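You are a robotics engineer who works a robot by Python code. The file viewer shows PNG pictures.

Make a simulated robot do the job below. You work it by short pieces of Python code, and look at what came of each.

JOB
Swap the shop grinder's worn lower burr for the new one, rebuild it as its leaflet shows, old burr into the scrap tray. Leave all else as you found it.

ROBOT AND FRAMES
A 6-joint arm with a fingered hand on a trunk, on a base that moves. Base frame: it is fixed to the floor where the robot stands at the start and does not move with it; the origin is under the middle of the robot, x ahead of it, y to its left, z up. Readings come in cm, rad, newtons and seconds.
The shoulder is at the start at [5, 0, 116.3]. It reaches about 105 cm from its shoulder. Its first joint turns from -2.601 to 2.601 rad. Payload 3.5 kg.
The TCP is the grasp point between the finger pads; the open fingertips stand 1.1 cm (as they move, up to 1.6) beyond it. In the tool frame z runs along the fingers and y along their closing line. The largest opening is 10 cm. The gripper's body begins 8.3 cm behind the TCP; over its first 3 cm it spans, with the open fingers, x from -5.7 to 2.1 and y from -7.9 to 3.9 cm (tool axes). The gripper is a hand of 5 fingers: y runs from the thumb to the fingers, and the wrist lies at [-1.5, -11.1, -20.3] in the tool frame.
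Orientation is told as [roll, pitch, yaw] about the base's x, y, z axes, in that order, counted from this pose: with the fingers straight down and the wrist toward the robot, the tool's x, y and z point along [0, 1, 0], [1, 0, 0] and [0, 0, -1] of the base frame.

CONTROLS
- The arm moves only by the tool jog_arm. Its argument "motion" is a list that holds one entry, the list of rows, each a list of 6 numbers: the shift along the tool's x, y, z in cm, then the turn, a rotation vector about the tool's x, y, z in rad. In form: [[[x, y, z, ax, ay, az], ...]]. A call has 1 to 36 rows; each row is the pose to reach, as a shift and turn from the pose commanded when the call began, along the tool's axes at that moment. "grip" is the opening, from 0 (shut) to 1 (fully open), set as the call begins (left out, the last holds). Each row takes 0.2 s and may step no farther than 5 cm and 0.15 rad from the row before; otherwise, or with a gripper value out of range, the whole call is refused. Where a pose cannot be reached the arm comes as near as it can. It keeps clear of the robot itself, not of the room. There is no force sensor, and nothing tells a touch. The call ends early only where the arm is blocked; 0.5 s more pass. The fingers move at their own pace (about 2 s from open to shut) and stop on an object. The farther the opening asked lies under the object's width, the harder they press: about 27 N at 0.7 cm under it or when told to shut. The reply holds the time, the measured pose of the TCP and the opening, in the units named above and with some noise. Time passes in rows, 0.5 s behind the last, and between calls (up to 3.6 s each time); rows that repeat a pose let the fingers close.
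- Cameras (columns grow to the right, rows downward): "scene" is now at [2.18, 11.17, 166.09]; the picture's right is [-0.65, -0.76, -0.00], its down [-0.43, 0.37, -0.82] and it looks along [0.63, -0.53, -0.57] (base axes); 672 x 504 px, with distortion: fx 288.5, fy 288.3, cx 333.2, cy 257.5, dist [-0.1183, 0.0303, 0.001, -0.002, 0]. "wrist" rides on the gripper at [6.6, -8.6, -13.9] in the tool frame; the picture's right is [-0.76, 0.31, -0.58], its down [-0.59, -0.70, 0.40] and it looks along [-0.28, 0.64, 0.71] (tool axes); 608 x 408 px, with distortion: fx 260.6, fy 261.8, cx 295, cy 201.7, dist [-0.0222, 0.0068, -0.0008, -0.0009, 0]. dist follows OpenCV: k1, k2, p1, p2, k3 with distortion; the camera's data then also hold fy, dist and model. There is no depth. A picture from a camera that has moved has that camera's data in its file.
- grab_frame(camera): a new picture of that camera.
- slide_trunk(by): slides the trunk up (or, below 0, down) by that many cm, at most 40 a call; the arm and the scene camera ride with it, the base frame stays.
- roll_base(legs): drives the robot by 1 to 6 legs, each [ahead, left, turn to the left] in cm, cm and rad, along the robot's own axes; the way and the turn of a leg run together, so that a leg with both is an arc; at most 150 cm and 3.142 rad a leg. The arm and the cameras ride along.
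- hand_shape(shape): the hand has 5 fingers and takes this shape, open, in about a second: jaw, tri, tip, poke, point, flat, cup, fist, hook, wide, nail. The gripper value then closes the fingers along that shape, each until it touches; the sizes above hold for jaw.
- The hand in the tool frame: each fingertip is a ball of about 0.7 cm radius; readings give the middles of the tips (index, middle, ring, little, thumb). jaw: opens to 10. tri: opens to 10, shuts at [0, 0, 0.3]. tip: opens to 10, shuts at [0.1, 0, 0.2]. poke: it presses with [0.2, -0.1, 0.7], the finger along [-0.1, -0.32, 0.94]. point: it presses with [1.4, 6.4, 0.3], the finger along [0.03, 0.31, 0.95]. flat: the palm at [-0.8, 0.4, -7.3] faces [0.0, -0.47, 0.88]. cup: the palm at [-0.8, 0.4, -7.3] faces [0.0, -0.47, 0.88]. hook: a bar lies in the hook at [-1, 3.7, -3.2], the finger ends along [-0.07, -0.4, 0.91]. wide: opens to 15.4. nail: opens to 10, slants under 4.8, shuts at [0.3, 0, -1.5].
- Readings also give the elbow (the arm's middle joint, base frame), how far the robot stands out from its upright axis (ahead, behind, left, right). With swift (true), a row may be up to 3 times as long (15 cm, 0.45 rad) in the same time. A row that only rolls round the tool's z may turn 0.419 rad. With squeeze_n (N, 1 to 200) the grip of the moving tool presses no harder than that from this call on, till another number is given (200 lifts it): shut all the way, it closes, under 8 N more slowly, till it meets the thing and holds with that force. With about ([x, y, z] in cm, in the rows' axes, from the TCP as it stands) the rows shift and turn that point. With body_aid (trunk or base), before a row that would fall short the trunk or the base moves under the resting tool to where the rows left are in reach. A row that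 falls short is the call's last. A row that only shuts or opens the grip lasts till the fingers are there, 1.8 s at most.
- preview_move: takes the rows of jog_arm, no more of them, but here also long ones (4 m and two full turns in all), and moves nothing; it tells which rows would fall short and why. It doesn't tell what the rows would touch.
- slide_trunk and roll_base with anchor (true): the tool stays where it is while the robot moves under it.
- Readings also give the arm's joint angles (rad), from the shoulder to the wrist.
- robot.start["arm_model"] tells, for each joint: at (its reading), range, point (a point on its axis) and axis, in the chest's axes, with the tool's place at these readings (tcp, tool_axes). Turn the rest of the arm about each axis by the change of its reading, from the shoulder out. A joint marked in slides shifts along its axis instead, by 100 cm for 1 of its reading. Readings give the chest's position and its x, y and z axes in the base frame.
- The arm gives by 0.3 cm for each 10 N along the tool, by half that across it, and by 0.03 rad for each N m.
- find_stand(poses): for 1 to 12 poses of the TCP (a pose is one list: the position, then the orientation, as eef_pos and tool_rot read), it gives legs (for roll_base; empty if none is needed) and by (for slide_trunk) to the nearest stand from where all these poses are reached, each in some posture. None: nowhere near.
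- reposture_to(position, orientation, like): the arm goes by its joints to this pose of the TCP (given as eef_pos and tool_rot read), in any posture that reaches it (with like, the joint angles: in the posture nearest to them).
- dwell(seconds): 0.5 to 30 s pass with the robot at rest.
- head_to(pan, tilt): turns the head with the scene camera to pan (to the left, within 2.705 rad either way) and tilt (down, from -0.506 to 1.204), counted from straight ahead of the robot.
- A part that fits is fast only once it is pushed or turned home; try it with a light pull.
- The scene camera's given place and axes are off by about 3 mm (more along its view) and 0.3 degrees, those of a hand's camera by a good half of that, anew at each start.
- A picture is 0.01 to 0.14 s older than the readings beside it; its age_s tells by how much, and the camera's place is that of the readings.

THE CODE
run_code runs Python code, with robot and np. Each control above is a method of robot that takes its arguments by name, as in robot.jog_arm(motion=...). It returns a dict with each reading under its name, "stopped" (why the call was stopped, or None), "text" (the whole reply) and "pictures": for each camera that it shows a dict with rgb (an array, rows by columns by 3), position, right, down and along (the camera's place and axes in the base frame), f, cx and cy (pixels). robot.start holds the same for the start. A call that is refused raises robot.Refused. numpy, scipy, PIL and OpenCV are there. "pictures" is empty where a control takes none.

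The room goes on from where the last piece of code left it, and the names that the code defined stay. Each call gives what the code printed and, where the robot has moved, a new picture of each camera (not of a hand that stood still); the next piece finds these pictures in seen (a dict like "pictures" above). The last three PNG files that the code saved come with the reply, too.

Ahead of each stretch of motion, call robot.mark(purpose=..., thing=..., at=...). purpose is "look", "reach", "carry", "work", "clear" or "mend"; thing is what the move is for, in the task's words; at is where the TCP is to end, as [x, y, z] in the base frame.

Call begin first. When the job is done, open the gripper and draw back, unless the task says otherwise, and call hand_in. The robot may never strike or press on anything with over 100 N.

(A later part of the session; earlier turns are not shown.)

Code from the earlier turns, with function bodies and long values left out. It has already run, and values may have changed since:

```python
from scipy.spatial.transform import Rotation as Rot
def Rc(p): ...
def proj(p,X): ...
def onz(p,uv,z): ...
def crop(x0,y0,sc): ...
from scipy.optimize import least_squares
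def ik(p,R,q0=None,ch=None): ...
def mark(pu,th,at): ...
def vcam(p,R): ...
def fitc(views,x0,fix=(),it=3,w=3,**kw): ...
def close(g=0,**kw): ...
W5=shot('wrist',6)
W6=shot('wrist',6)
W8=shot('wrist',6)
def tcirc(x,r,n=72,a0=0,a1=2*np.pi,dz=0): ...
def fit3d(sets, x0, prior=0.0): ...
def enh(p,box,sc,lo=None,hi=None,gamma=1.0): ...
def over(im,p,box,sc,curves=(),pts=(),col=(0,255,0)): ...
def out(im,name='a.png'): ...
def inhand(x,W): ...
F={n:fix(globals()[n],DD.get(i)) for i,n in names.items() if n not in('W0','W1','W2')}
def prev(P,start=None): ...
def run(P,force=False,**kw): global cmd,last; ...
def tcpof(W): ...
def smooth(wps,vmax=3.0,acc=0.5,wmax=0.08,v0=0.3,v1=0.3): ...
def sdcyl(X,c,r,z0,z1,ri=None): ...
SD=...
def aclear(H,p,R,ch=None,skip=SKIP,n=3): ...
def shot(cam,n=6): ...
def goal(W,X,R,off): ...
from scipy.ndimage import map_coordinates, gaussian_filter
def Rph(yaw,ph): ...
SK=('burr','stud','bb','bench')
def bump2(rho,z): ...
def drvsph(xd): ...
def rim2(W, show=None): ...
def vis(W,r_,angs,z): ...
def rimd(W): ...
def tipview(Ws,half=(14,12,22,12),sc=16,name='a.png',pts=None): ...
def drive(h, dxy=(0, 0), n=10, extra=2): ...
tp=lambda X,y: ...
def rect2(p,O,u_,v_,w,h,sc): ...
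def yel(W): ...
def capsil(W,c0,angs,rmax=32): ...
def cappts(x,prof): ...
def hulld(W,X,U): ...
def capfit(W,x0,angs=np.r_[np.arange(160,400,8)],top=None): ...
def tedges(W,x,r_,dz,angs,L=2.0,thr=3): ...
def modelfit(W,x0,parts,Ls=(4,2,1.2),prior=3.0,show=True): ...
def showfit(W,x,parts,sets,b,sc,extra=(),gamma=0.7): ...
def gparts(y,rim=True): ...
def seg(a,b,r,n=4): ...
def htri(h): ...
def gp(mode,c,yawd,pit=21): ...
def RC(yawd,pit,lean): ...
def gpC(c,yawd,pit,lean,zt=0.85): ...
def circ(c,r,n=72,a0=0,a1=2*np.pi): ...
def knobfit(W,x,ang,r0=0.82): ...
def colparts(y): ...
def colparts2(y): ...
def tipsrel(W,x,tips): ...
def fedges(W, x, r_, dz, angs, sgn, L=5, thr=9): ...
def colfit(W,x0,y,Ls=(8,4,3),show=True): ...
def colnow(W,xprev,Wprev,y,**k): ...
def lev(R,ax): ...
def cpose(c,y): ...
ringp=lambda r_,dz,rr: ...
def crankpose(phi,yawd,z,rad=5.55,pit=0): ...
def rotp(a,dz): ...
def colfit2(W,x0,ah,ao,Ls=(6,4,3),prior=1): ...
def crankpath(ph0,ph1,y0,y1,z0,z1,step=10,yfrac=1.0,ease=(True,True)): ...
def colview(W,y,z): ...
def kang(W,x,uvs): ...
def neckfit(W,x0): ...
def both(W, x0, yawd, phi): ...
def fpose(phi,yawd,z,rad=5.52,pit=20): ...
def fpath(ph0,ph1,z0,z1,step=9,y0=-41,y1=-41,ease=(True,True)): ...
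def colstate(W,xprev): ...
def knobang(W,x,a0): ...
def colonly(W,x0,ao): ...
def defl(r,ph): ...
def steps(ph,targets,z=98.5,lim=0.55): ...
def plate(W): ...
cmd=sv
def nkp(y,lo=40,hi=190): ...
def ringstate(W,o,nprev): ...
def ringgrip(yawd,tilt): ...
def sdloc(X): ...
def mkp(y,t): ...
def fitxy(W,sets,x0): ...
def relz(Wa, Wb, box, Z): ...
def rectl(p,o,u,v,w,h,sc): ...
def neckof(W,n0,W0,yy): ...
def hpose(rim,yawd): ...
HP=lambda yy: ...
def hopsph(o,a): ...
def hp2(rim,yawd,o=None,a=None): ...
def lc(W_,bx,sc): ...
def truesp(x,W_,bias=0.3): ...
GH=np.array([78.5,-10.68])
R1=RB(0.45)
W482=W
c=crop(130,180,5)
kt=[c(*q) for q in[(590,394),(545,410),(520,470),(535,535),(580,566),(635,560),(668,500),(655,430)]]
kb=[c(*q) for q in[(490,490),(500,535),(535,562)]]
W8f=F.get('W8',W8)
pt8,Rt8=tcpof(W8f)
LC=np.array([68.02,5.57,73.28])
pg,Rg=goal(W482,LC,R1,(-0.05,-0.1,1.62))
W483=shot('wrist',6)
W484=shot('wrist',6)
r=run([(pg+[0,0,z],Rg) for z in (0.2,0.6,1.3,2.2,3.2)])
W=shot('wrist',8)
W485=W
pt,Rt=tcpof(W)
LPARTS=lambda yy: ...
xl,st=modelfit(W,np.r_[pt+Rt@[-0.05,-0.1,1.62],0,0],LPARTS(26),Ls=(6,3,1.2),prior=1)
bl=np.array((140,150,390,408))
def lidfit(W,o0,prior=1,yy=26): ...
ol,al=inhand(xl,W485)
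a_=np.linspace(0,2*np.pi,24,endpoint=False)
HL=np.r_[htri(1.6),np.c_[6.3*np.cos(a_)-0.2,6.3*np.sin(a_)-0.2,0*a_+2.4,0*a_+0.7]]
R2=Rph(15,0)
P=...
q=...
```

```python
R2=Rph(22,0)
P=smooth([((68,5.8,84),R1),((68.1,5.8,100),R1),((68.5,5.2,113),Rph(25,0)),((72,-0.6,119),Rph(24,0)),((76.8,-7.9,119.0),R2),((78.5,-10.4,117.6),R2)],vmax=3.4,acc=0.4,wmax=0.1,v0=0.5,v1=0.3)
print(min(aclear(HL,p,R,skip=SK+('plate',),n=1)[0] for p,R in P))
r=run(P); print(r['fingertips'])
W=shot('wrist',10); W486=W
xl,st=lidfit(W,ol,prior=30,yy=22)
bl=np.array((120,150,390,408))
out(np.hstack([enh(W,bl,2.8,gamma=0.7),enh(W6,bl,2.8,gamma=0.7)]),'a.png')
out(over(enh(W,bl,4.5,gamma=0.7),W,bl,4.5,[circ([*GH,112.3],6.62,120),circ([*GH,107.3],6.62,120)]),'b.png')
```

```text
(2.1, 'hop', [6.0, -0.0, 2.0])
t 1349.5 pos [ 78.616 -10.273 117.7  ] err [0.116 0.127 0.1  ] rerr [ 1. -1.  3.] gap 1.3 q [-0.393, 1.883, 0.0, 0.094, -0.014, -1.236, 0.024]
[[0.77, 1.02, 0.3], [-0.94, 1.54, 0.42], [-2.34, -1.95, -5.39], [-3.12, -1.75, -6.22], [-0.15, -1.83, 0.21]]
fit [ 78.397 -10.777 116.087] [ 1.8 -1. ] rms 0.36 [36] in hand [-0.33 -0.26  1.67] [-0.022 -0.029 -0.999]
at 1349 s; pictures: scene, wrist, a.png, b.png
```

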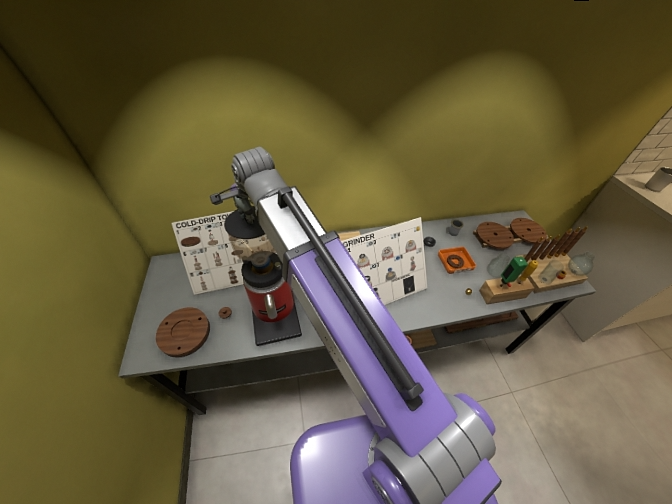

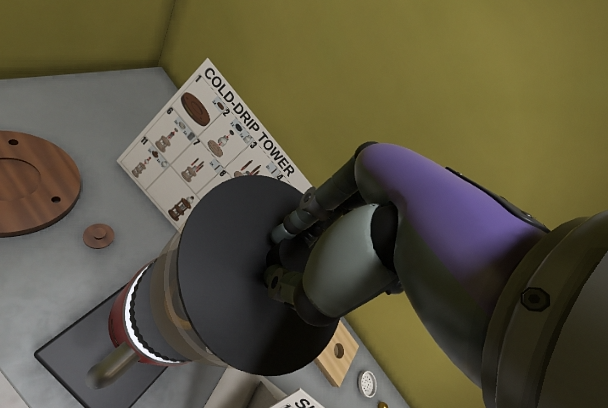

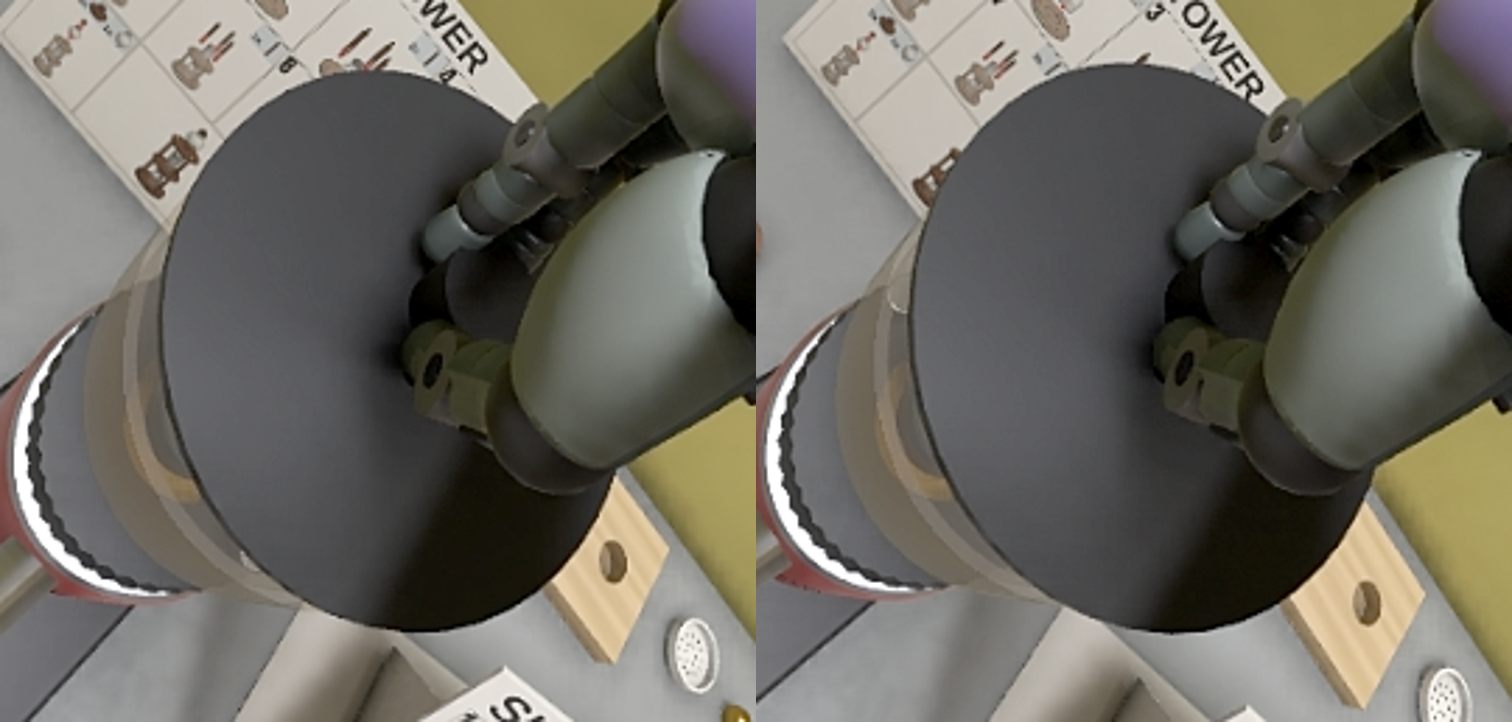

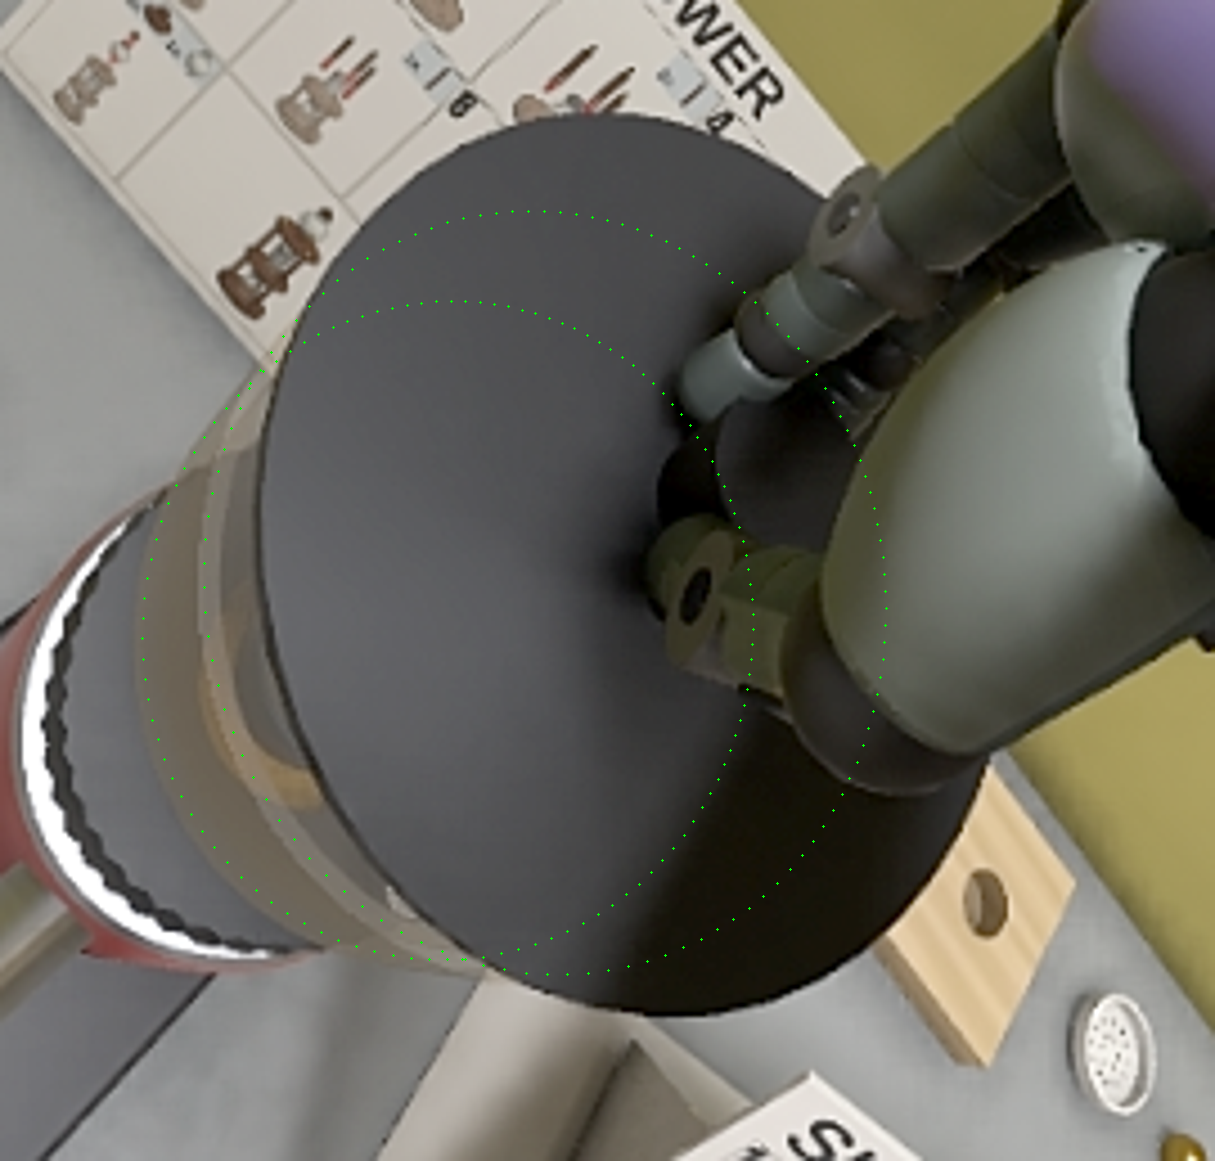

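```python
def sil(W,x,r_,dz,angs,L,sign):
    g=gaussian_filter(W['rgb'].astype(float).mean(2),0.5); M=Rot.from_rotvec([x[3],x[4],0]).as_matrix()
    f=lambda rr,a:proj(W,np.array(x[:3])+np.c_[rr*np.cos(a),rr*np.sin(a),0*a+dz]@M.T).reshape(-1,2)
    a=np.radians(np.array(angs,float)); U=f(r_,a); T=f(r_,a+0.01)-U; N_=np.c_[T[:,1],-T[:,0]]; N_/=np.linalg.norm(N_,axis=1)[:,None]; N_*=np.sign(((f(r_*1.02,a)-U)*N_).sum(1))[:,None]
    t=np.arange(-L-0.5,L+.51,.1); o=[]
    for u_,n_ in zip(U,N_):
        Q=u_+t[:,None]*n_; v=map_coordinates(g,[Q[:,1],Q[:,0]],order=1); m=sign*(v[10:]-v[:-10]); i=m.argmax()
        if m[i]>2 and 0<i<len(m)-1: o.append(Q[i+5])
    return o
def lid2(W,x0,yy,prior=3):
    x=np.array(x0,float)
    for L in (5,2.5,1.5):
        # far side: top edge; near side: lower edge of the 2.5 mm plate
        st=[(W,sil(W,x,6.8,0,yy+np.r_[np.arange(18,75,3),np.arange(190,232,3)],L,1),6.8,0),(W,sil(W,x,6.8,-0.25,yy+np.arange(90,180,4),L,1),6.8,-0.25)]
        x,m=fit3d(st,x,prior=prior)
    return x,m,st
def hop2(W,x0,yy,rim=True):
    x=np.array(x0,float)
    for L in (3,1.5,1.2):
        st=[(W,tedges(W,x,6.62,-5,yy+np.arange(92,185,3),L),6.62,-5)]
        if rim: st+=[(W,sil(W,x,6.62,0,yy+np.arange(100,175,3),min(L,2),-1),6.62,0)]
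        x,m=fitxy(W,st,x)
    return x,m,st
ims=[]
for nm,W_,yy,hz,hg,rim in (('W5',F.get('W5',W5),26,112.45,(78.4,-9.75),False),('W6',F.get('W6',W6),26,112.45,(78.4,-9.75),True),('now',W486,22,112.35,(78.45,-10.5),True)):
    pt,Rt=tcpof(W_); xl_,m,st=lid2(W_,np.r_[pt+Rt@[-0.2,-0.3,1.55],0,0],yy); xh_,m2,st2=hop2(W_,np.r_[hg,hz,0,0],yy,rim)
    print(nm,'lid',xl_[:3],np.degrees(xl_[3:]),m,inhand(xl_,W_)[0],'hop',xh_[:3],round(m2,3),'d',xl_[:3]-xh_[:3],'tcp',pt)
    ims.append(showfit(W_,xh_,[(6.62,0,0),(6.62,-5,0)],st+st2,np.array((135,165,345,390)),2.4,[tcirc(xl_,6.8)]))
out(np.hstack(ims),'a.png')
```

```text
W5 lid [ 78.166 -10.022 112.942] [ 0.118 -0.365] 0.24 [-0.19  -0.484  1.468] hop [ 78.329  -9.944 112.45 ] 0.018 d [-0.162 -0.078  0.492] tcp [ 78.522  -9.637 114.409]
W6 lid [ 78.293 -10.009 116.817] [1.964 1.163] 0.27 [-0.173 -0.31   1.394] hop [ 78.337  -9.994 112.45 ] 0.028 d [-0.044 -0.015  4.367] tcp [ 78.499  -9.716 118.21 ]
now lid [ 78.409 -10.776 116.084] [2.099 1.028] 0.22 [-0.336 -0.252  1.674] hop [ 78.338 -10.709 112.35 ] 0.026 d [ 0.071 -0.067  3.734] tcp [ 78.518 -10.37  117.758]
at 1349 s; pictures: a.png
```

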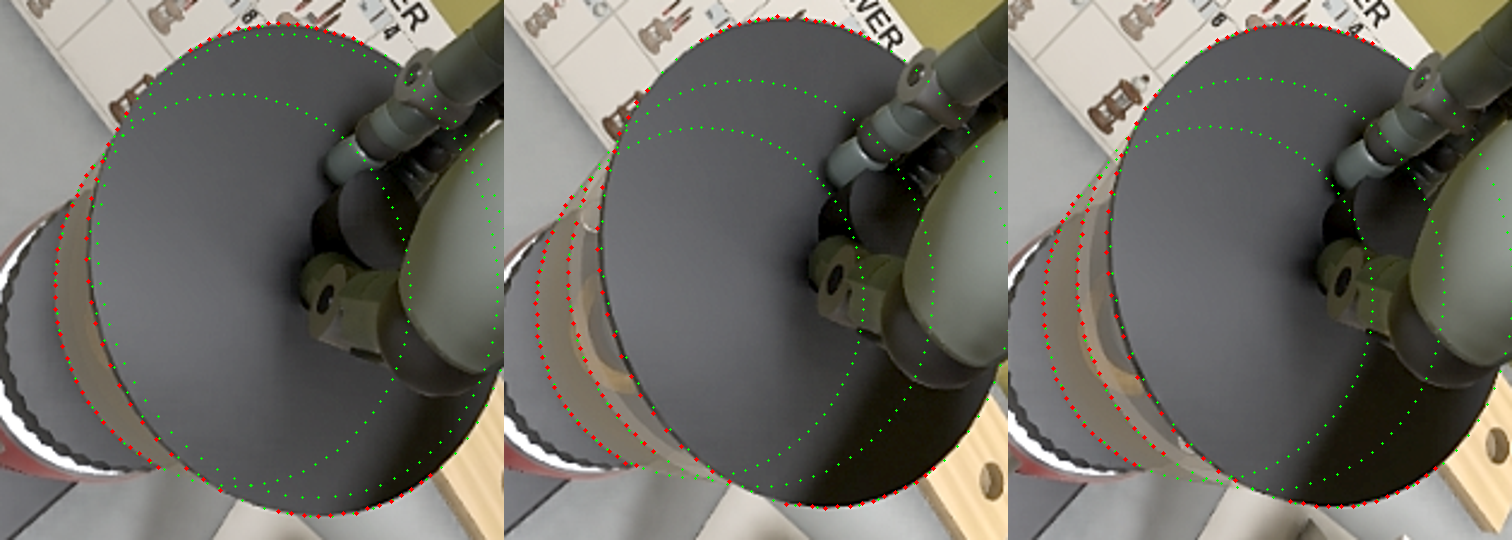

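```python
pt,Rt=tcpof(W486); ol,al=inhand(xl_,W486)
Rn=Rot.from_rotvec(np.radians([-1.8,-1.2,0])).as_matrix()@Rt
pg,Rg=goal(W486,xh_[:3]+[-0.08,-0.04,1.65],Rn,ol); print(pg-cmd[0])
r=run(smooth([(pg+[0,0,0.8],Rg),(pg,Rg)],vmax=0.8,acc=0.15,v0=0.3,v1=0.18)); print(r['fingertips'])
W=shot('wrist',10); W487=W; pt,Rt=tcpof(W); print(pt-cmd[0])
xl7,m,st=lid2(W,np.r_[pt+Rt@ol,0,0],22); hz=112.35+(pt-cmd[0])[2]-0.158
xh7,m2,st2=hop2(W,np.r_[xh_[:2],hz,0,0],22,False)
print('lid',xl7[:3],np.degrees(xl7[3:]),m,inhand(xl7,W)[0],'hop',xh7[:3],round(m2,3),'d',xl7[:3]-xh7[:3])
out(showfit(W,xh7,[(6.62,0,0),(6.62,-5,0)],st+st2,np.array((135,165,345,390)),5,[tcirc(xl7,6.8)]),'a.png')
S=shot('scene',10); out(enh(S,(215,195,305,300),10,gamma=0.8),'b.png')
```

```text
[-0.185  0.08  -2.096]
t 1351.0 pos [ 78.359 -10.287 115.53 ] err [0.045 0.033 0.026] rerr [4. 6. 1.] gap 1.52 q [-0.407, 1.848, 0.0, 0.086, -0.054, -1.197, 0.031]
[[0.78, 1.09, 0.26], [-0.61, 1.59, 0.38], [-2.34, -1.95, -5.39], [-3.12, -1.75, -6.22], [-0.05, -1.75, 0.29]]
[0.112 0.016 0.075]
lid [ 78.288 -10.656 113.924] [1.29  0.698] 0.24 [-0.215 -0.266  1.663] hop [ 78.368 -10.691 112.267] 0.021 d [-0.08   0.036  1.657]
at 1351 s; pictures: scene, wrist, a.png, b.png
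```

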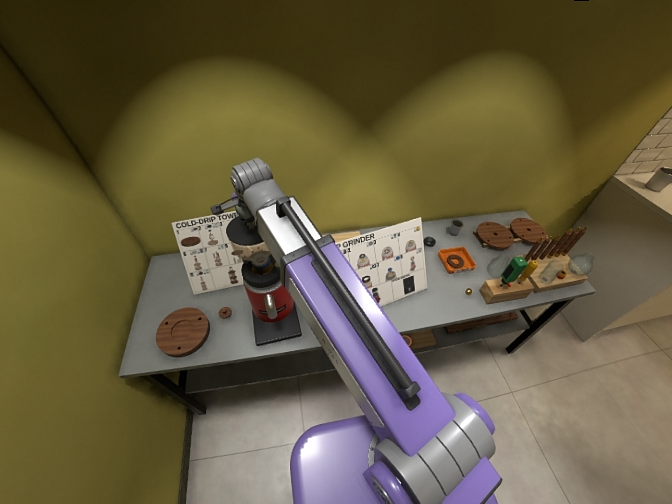

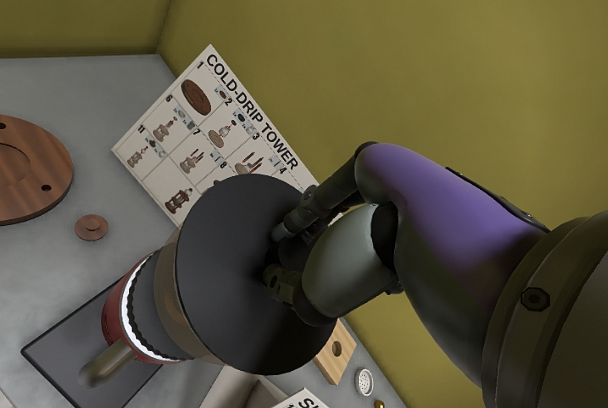

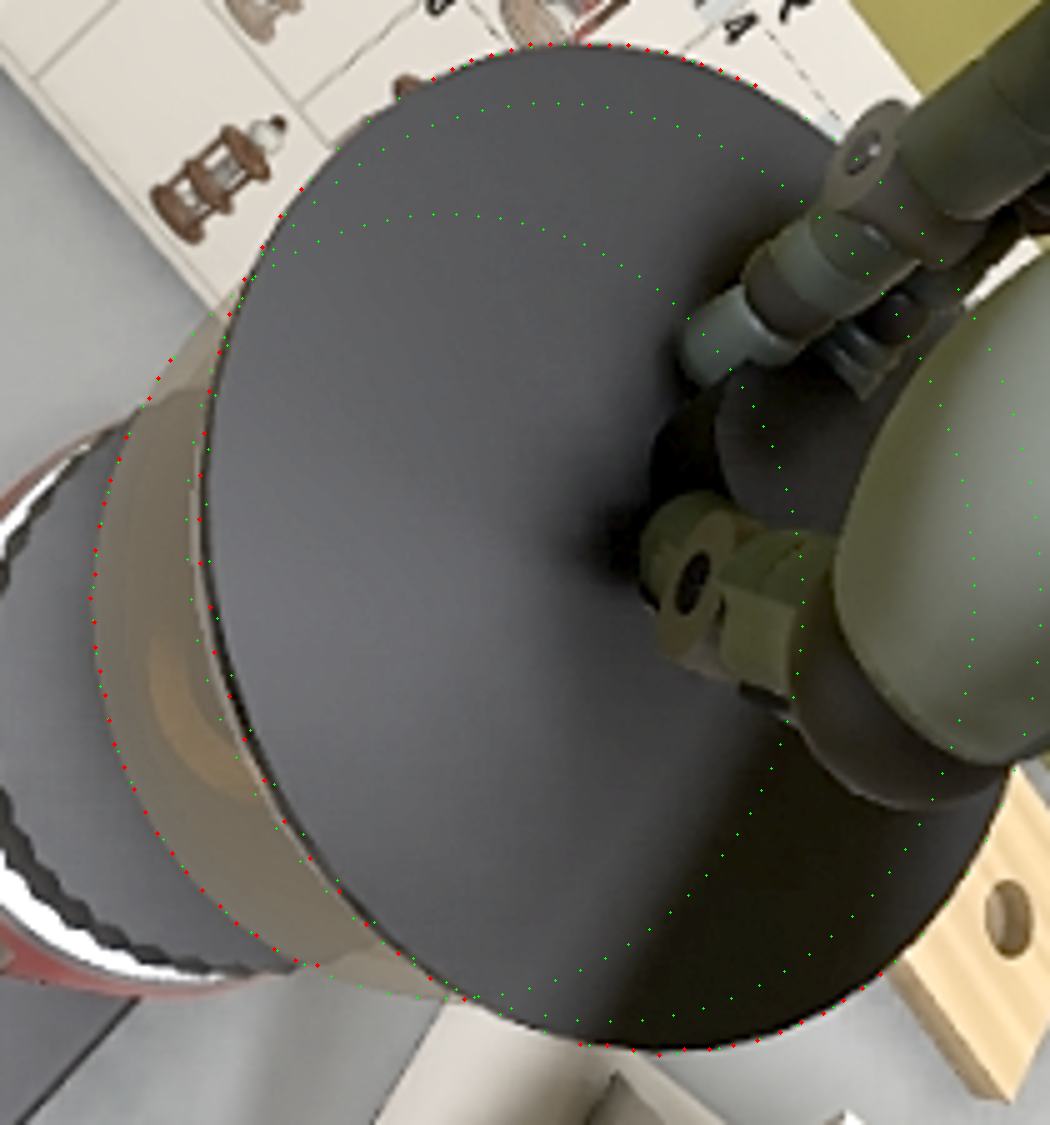

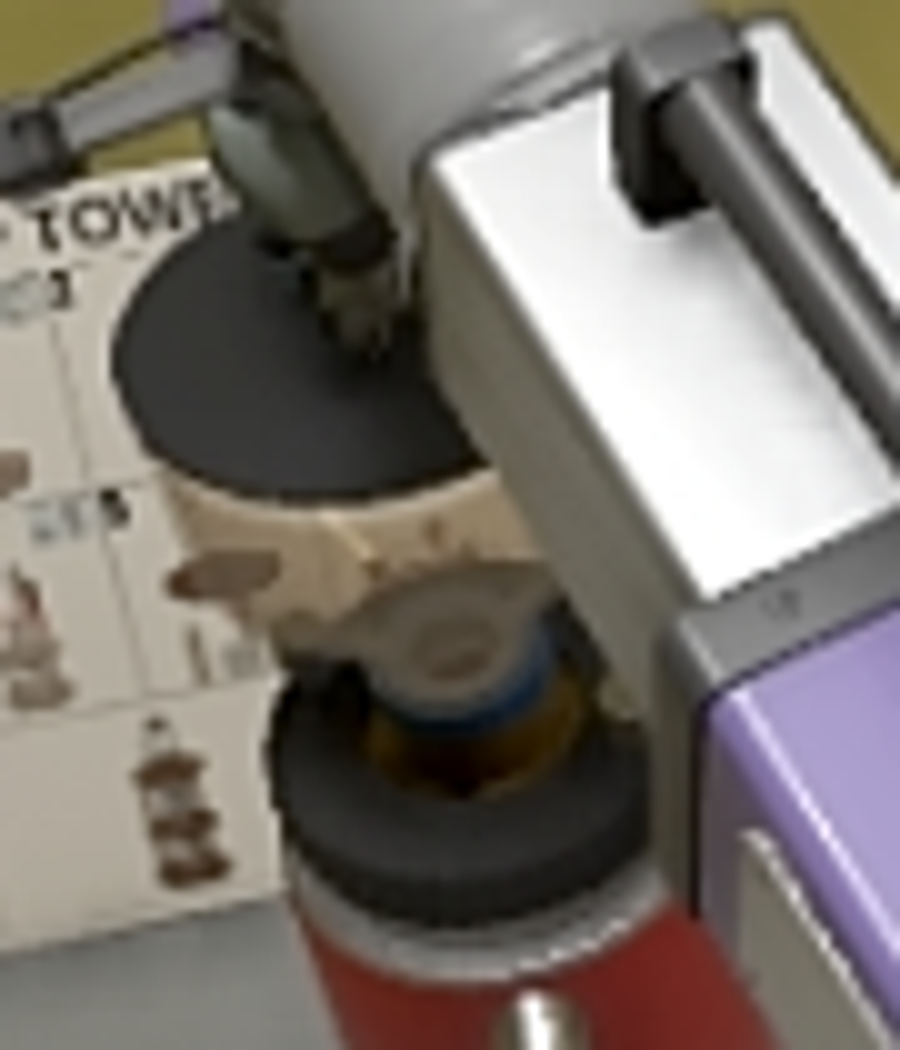

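```python
pt,Rt=tcpof(W487); ol,al=inhand(xl7,W487)
Rn=Rot.from_rotvec(np.radians([-1.0,-0.8,0])).as_matrix()@Rt
pg,Rg=goal(W487,xh7[:3]+[-0.09,-0.03,0.6],Rn,ol); print(pg-cmd[0])
mark('carry','hopper lid',pg)
r=run([(pg+[0,0,z],Rg) for z in (0.95,0.8,0.62,0.45,0.28,0.12,0)]); print(r['fingertips'])
W=shot('wrist',10); W488=W; pt,Rt=tcpof(W); print(pt-cmd[0])
xl8,m,st=lid2(W,np.r_[pt+Rt@ol,0,0],22); hz=112.35+(pt-cmd[0])[2]-0.158
xh8,m2,st2=hop2(W,np.r_[xh_[:2],hz,0,0],22,False)
print('lid',xl8[:3],np.degrees(xl8[3:]),m,inhand(xl8,W)[0],'hop',xh8[:3],round(m2,3),'d',xl8[:3]-xh8[:3])
bl=np.array((110,165,345,390))
out(np.hstack([enh(W,bl,3.2,gamma=0.7),enh(W5,bl,3.2,gamma=0.7)]),'a.png')
S=shot('scene',10); out(enh(S,(215,195,305,300),10,gamma=0.8),'b.png')
```

```text
[-0.033 -0.037 -1.062]
t 1352.9 pos [ 78.386 -10.237 114.52 ] err [0.105 0.12  0.078] rerr [-1.  4.  5.] gap 1.56 q [-0.417, 1.831, 0.0, 0.082, -0.08, -1.176, 0.035]
[[0.78, 1.09, 0.26], [-0.79, 1.53, 0.27], [-2.34, -1.95, -5.39], [-3.12, -1.75, -6.22], [0.22, -1.84, 0.13]]
[0.096 0.044 0.077]
lid [ 78.202 -10.658 112.922] [-0.244 -0.652] 0.29 [-0.164 -0.304  1.607] hop [ 78.329 -10.636 112.269] 0.015 d [-0.128 -0.023  0.653]
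at 1353 s; pictures: scene, wrist, a.png, b.png
```

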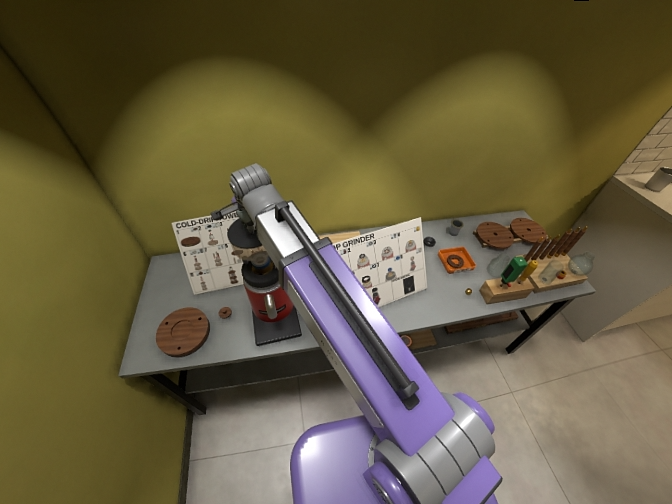

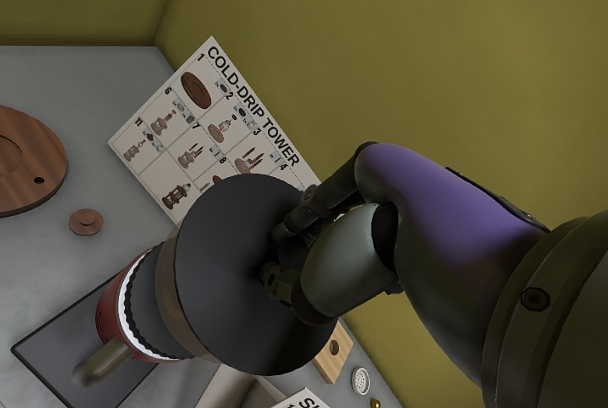

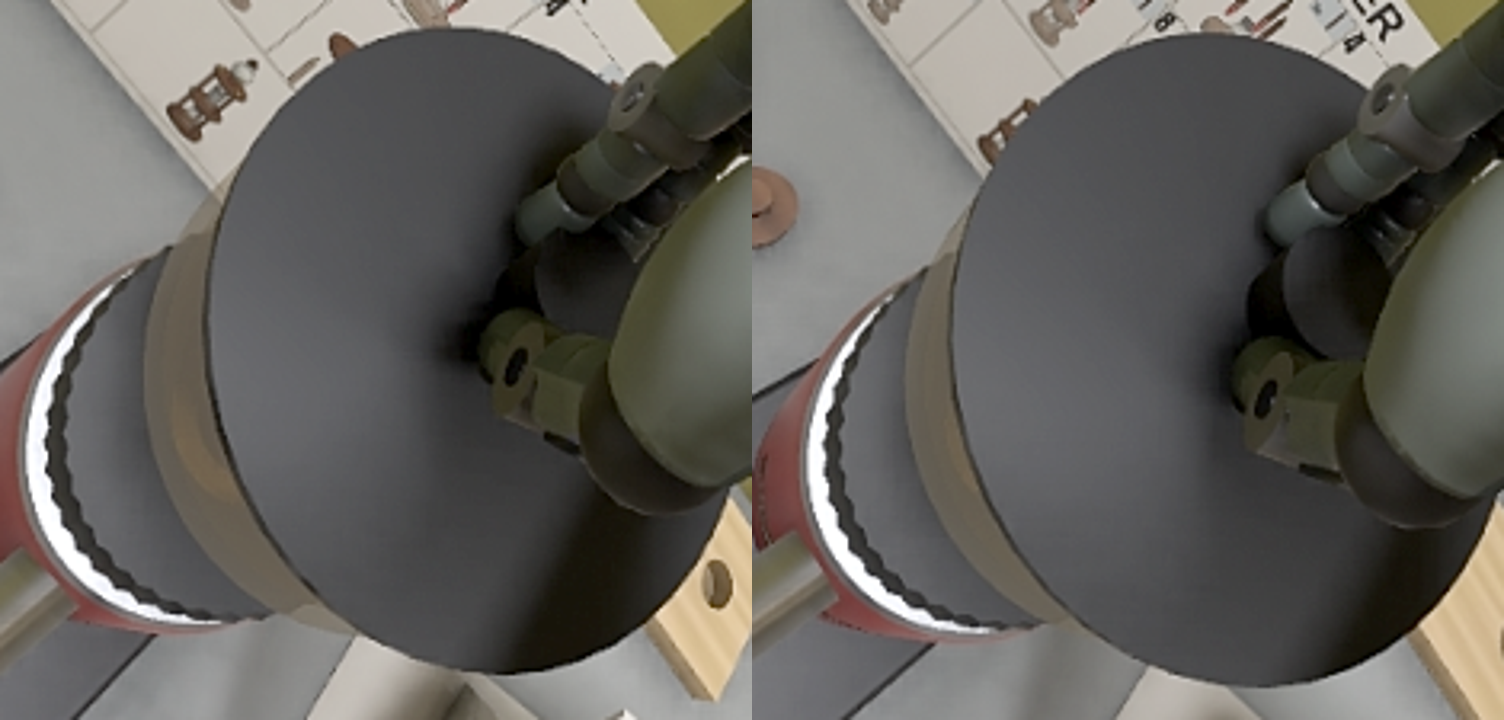

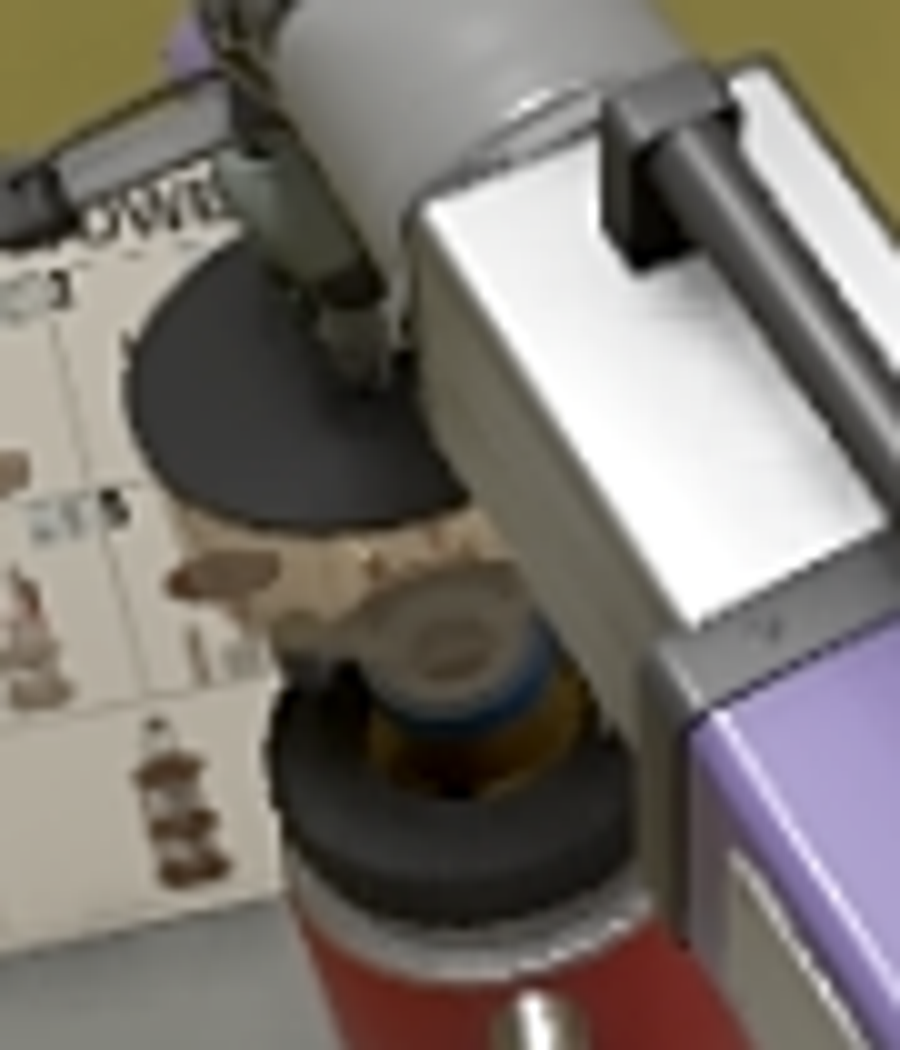

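```python
p0=cmd[0].copy(); RR=cmd[1].copy()
mark('work','hopper lid',p0-[0,0,1.15])
r=run([(p0-[0,0,z],RR) for z in (0.12,0.28,0.45,0.65,0.85,1.02,1.15)]); print(r['fingertips'])
W=shot('wrist',10); W489=W; pt,Rt=tcpof(W); print(pt-cmd[0])
xl9,m,st=lid2(W,np.r_[pt+Rt@ol,0,0],22)
xh9,m2,st2=hop2(W,np.r_[xh_[:2],xl9[2]-0.45,0,0],22,False)
print('lid',xl9[:3],np.degrees(xl9[3:]),m,inhand(xl9,W)[0],'hop',xh9[:3],round(m2,3),'d',xl9[:3]-xh9[:3])
out(np.hstack([enh(W488,bl,3.2,gamma=0.7),enh(W,bl,3.2,gamma=0.7)]),'a.png')
S=shot('scene',10); out(enh(S,(215,195,305,300),10,gamma=0.8),'b.png')
```

```text
t 1354.7 pos [ 78.394 -10.37  114.24 ] err [ 0.113 -0.013  0.948] rerr [-1. -2.  3.] gap 1.88 q [-0.417, 1.822, 0.0, 0.08, -0.084, -1.164, 0.038]
[[0.92, 0.99, 0.35], [-0.89, 1.49, 0.35], [-2.34, -1.95, -5.39], [-3.12, -1.75, -6.22], [0.19, -1.55, 0.16]]
[-0.079  0.1    0.995]
lid [ 78.117 -10.625 112.962] [-0.19  -0.702] 0.24 [-0.231 -0.235  1.339] hop [ 78.209 -10.587 112.512] 0.022 d [-0.092 -0.038  0.45 ]
at 1355 s; pictures: scene, wrist, a.png, b.png
```

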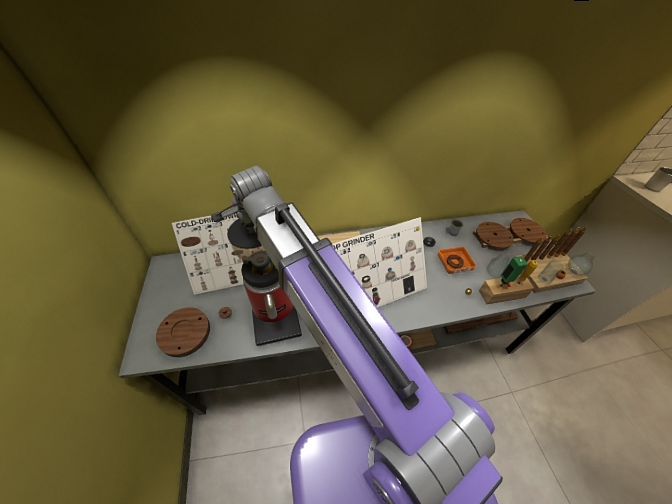

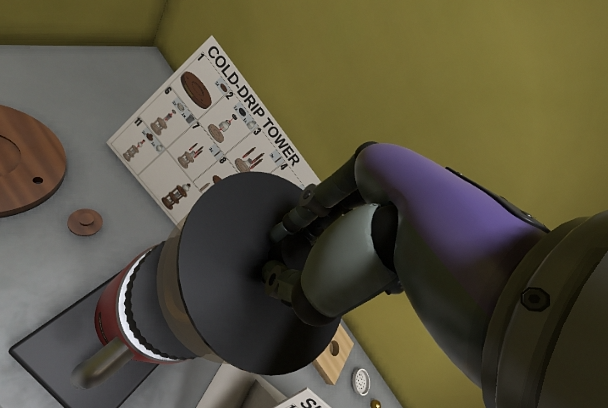

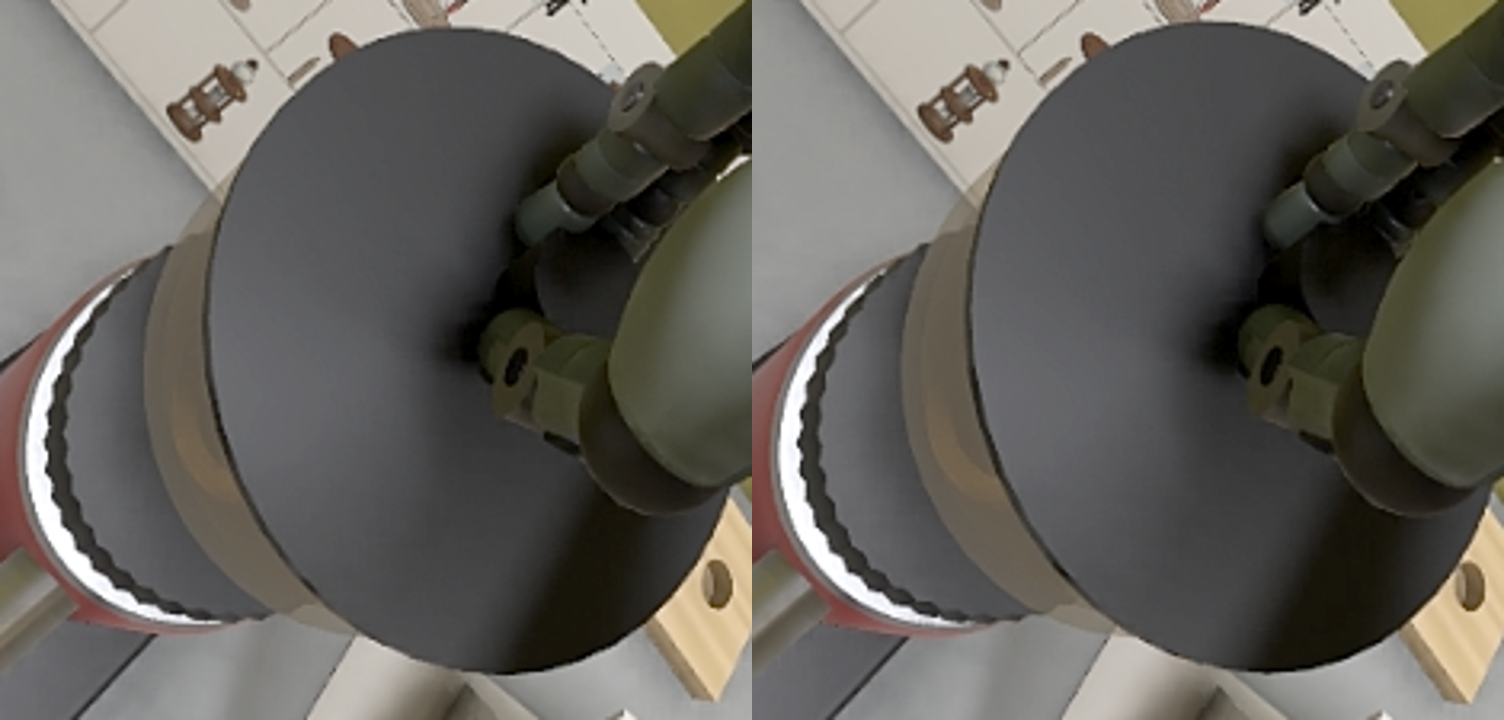

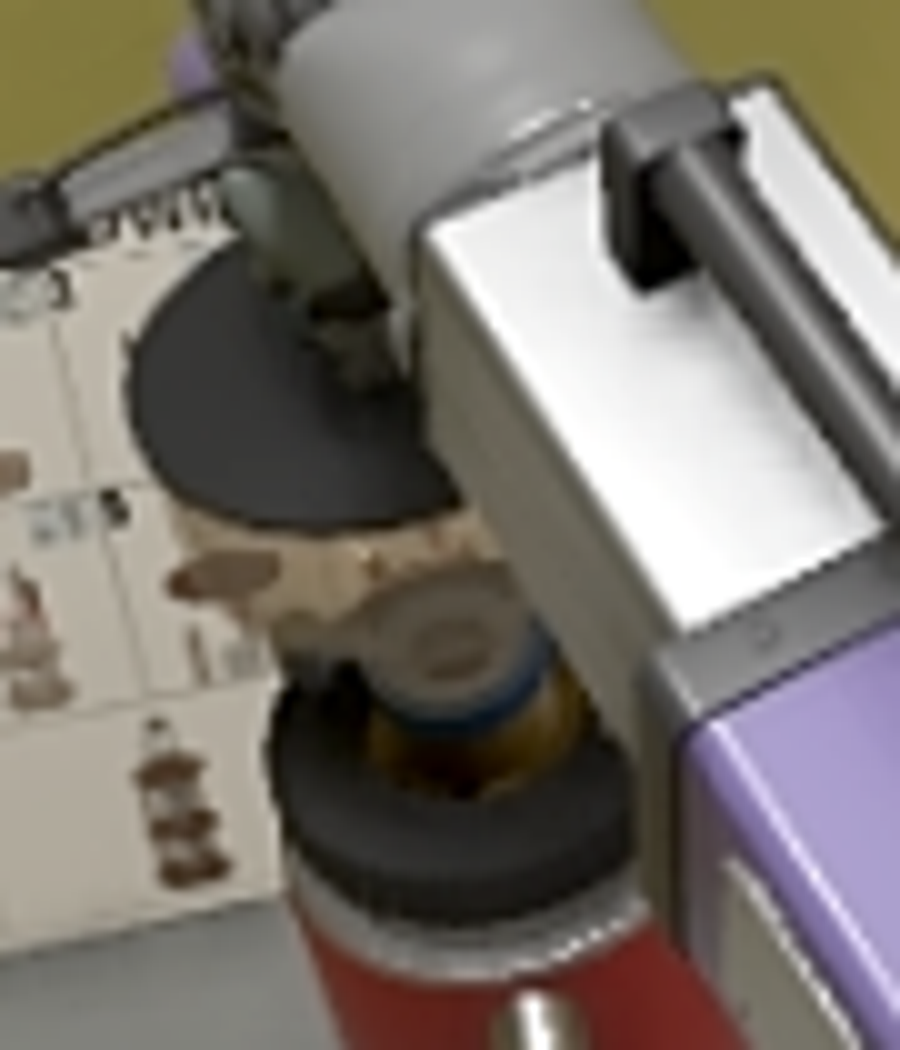

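```python
r=run([(p0-[0,0,z],RR) for z in (0.8,0.45,0.2,0.1)])
mark('clear','hopper lid',p0+[0,0,5])
r=close(0.48,squeeze_n=200)
W=shot('wrist',10); W490=W; pt,Rt=tcpof(W); print(pt-cmd[0])
xl9,m,st=lid2(W,np.r_[pt+Rt@[-0.2,-0.25,1.45],0,0],22)
xh9,m2,st2=hop2(W,np.r_[xh_[:2],xl9[2]-0.49,0,0],22,False)
print('lid',xl9[:3],np.degrees(xl9[3:]),m,inhand(xl9,W)[0],'hop',xh9[:3],round(m2,3),'d',xl9[:3]-xh9[:3])
out(np.hstack([enh(W489,bl,3.2,gamma=0.7),enh(W,bl,3.2,gamma=0.7)]),'a.png')
```

```text
t 1355.8 pos [ 78.311 -10.228 114.45 ] err [0.029 0.129 0.108] rerr [-2. -1.  3.] gap 1.77 q [-0.419, 1.831, 0.0, 0.08, -0.086, -1.175, 0.038]
t 1357.7 pos [ 78.326 -10.245 114.48 ] err [0.044 0.112 0.138] rerr [ 1. -1.  2.] gap 4.75 q [-0.419, 1.831, 0.0, 0.08, -0.086, -1.175, 0.038]
tips [[0.86, 3.06, 0.35], [-0.8, 3.15, 0.37], [-2.4, -1.75, -4.11], [-3.37, -1.69, -4.97], [0.02, -3.23, 0.35]]
[-0.08   0.08   0.284]
lid [ 78.175 -10.66  112.998] [-0.052 -0.495] 0.29 [-0.25  -0.187  1.643] hop [ 78.202 -10.628 112.508] 0.017 d [-0.027 -0.032  0.49 ]
at 1358 s; pictures: scene, wrist, a.png
```

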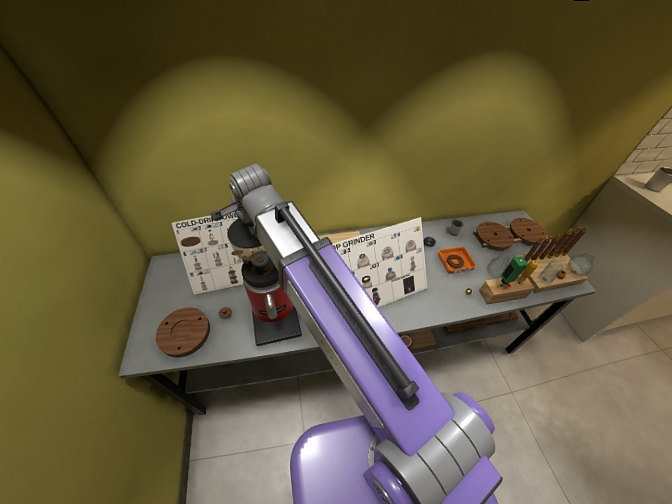

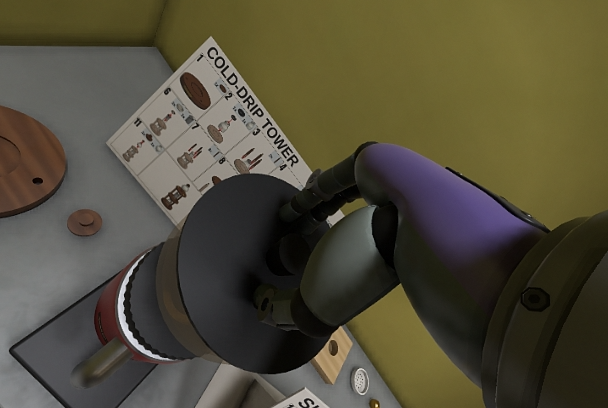

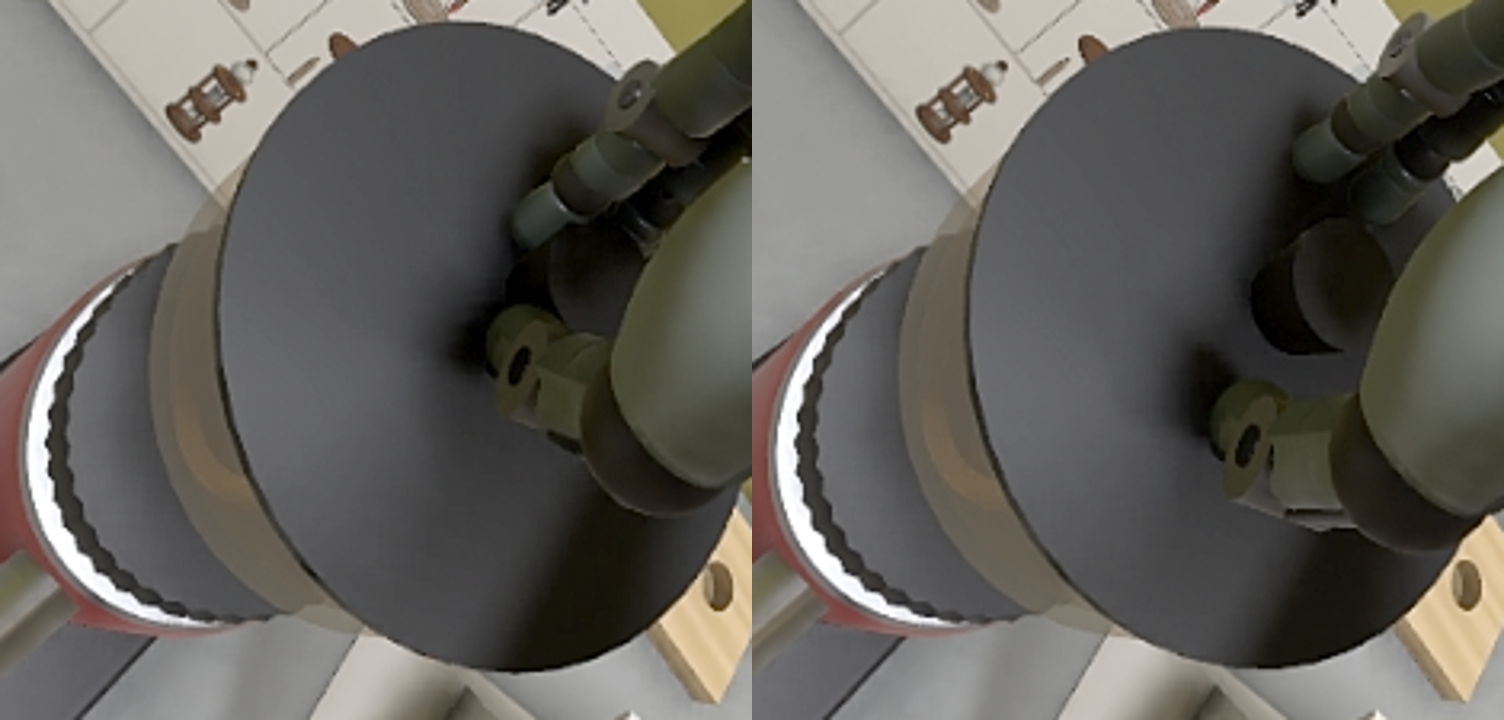

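```python
SD['lid']=lambda X:np.minimum(sdcyl(X,GH,6.85,112,113),sdcyl(X,GH,1.45,112,115))
p0=cmd[0].copy(); RR=cmd[1].copy(); pe=np.array([72,-46,117.0])
P=smooth([(p0+[0,0,2.5],RR),(p0+[0,-0.8,5.8],Rph(24,0)),((77,-22,121),Rph(34,0)),((74,-37,119),Rph(48,0)),(pe,Rph(55,0))],vmax=3.6,acc=0.5,wmax=0.1,v0=0.4,v1=0.4)
print(len(P),[aclear(htri(5.6),p,R,skip=SK,n=1)[0][:2] for p,R in P])
mark('clear','hopper lid',pe)
r=run(P,grip=1.0)
W=shot('wrist',12); W491=W; S=shot('scene',14); S226=S
out(enh(W,(0,0,608,408),2.2,gamma=0.75),'a.png'); out(enh(S,(100,170,620,400),2.9,gamma=0.85),'b.png')
out(enh(S,(215,195,315,355),7,gamma=0.8),'c.png')
```

```text
18 [(0.6, 'lid'), (1.7, 'lid'), (3.2, 'lid'), (4.9, 'lid'), (5.1, 'lid'), (5.2, 'lid'), (6.1, 'lid'), (6.9, 'lid'), (7.8, 'lid'), (9.3, 'lid'), (11.5, 'lid'), (14.0, 'lid'), (16.4, 'lid'), (18.5, 'lid'), (19.3, 'shop'), (19.2, 'shop'), (19.2, 'shop'), (19.2, 'shop')]
Traceback (most recent call last):
  File "code830", line 6, in <module>
    r=run(P,grip=1.0)
  File "code47", line 14, in run
    if not ok: raise Exception(t)
               ^^^^^^^^^^^^^^^^^^
Exception: would fall short: row 15, 16, 17, 18 (row 15: the arm would meet the robot's body; short by 1.1 cm and 0.017 rad; no clear posture reaches the last pose from here; it does with the base -7.1 cm ahead and -7.1 to the left; it does with the tool turned by [-0.035, -0.262, 0.0] rad about the base axes; with body_aid the robot looks for a place from which the rows are in reach)
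fingertips at the last pose, as now bent (base frame): [[57.9, -61.9, 116.6], [58.9, -63.3, 116.6], [56.1, -67.4, 121.1], [56.8, -68.1, 121.9], [53.5, -66.5, 116.8]]
at 1358 s; pictures: scene, wrist
```

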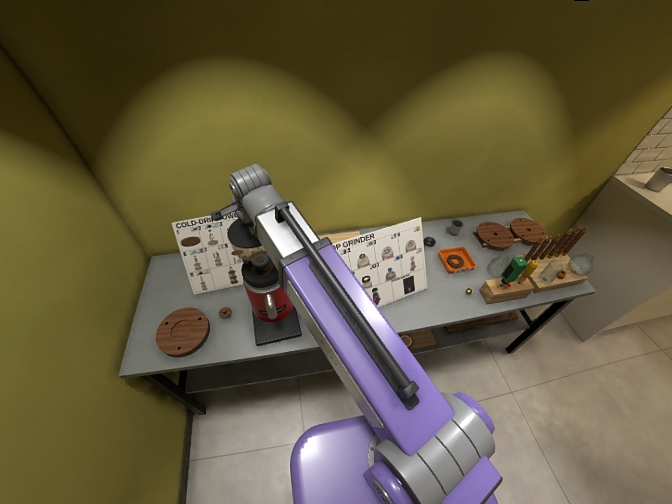

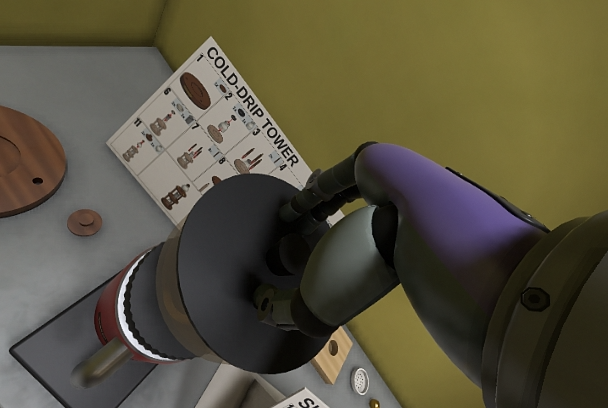

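```python
def retreat(pe,yw):
    return smooth([(p0+[0,0,2.5],RR),(p0+[0,-0.8,5.8],Rph(23,0)),((78,-22,120.5),Rph(22+(yw-22)*0.4,0)),((np.array(pe)*0.6+np.array([78,-22,120.5])*0.4),Rph(22+(yw-22)*0.8,0)),(np.array(pe,float),Rph(yw,0))],vmax=3.6,acc=0.5,wmax=0.1,v0=0.4,v1=0.4)
for pe,yw in (((76,-44,115),45),((76,-44,112),45),((78,-44,114),40),((76,-44,114),30),((74,-42,112),35)):
    P=retreat(pe,yw); ok,t=prev(P); vc=vcam(*P[-1])
    Y=(np.array([[78.5,-10.7,113],[78.5,-10.7,97],[78.5,-10.7,75]])-vc['position'])@Rc(vc)
    print(pe,yw,ok,(Y[:,:2]/Y[:,2:]*261+[295,202]).round(),min(aclear(htri(5.6),p,R,skip=SK+('lid','hop'),n=1)[0][:2] for p,R in P))
```

```text
(76, -44, 115) 45 True [[202. -40.]
 [168.  70.]
 [144. 148.]] (13.9, 'top')
(76, -44, 112) 45 True [[212. -71.]
 [173.  55.]
 [147. 140.]] (12.8, 'shop')
(78, -44, 114) 40 True [[156. -77.]
 [132.  56.]
 [117. 144.]] (13.9, 'top')
(76, -44, 114) 30 True [[ 107. -102.]
 [  99.   50.]
 [  93.  145.]] (13.9, 'top')
(74, -42, 112) 35 True [[180. -82.]
 [148.  57.]
 [128. 146.]] (13.2, 'shop')
at 1358 s; pictures: scene, wrist
```

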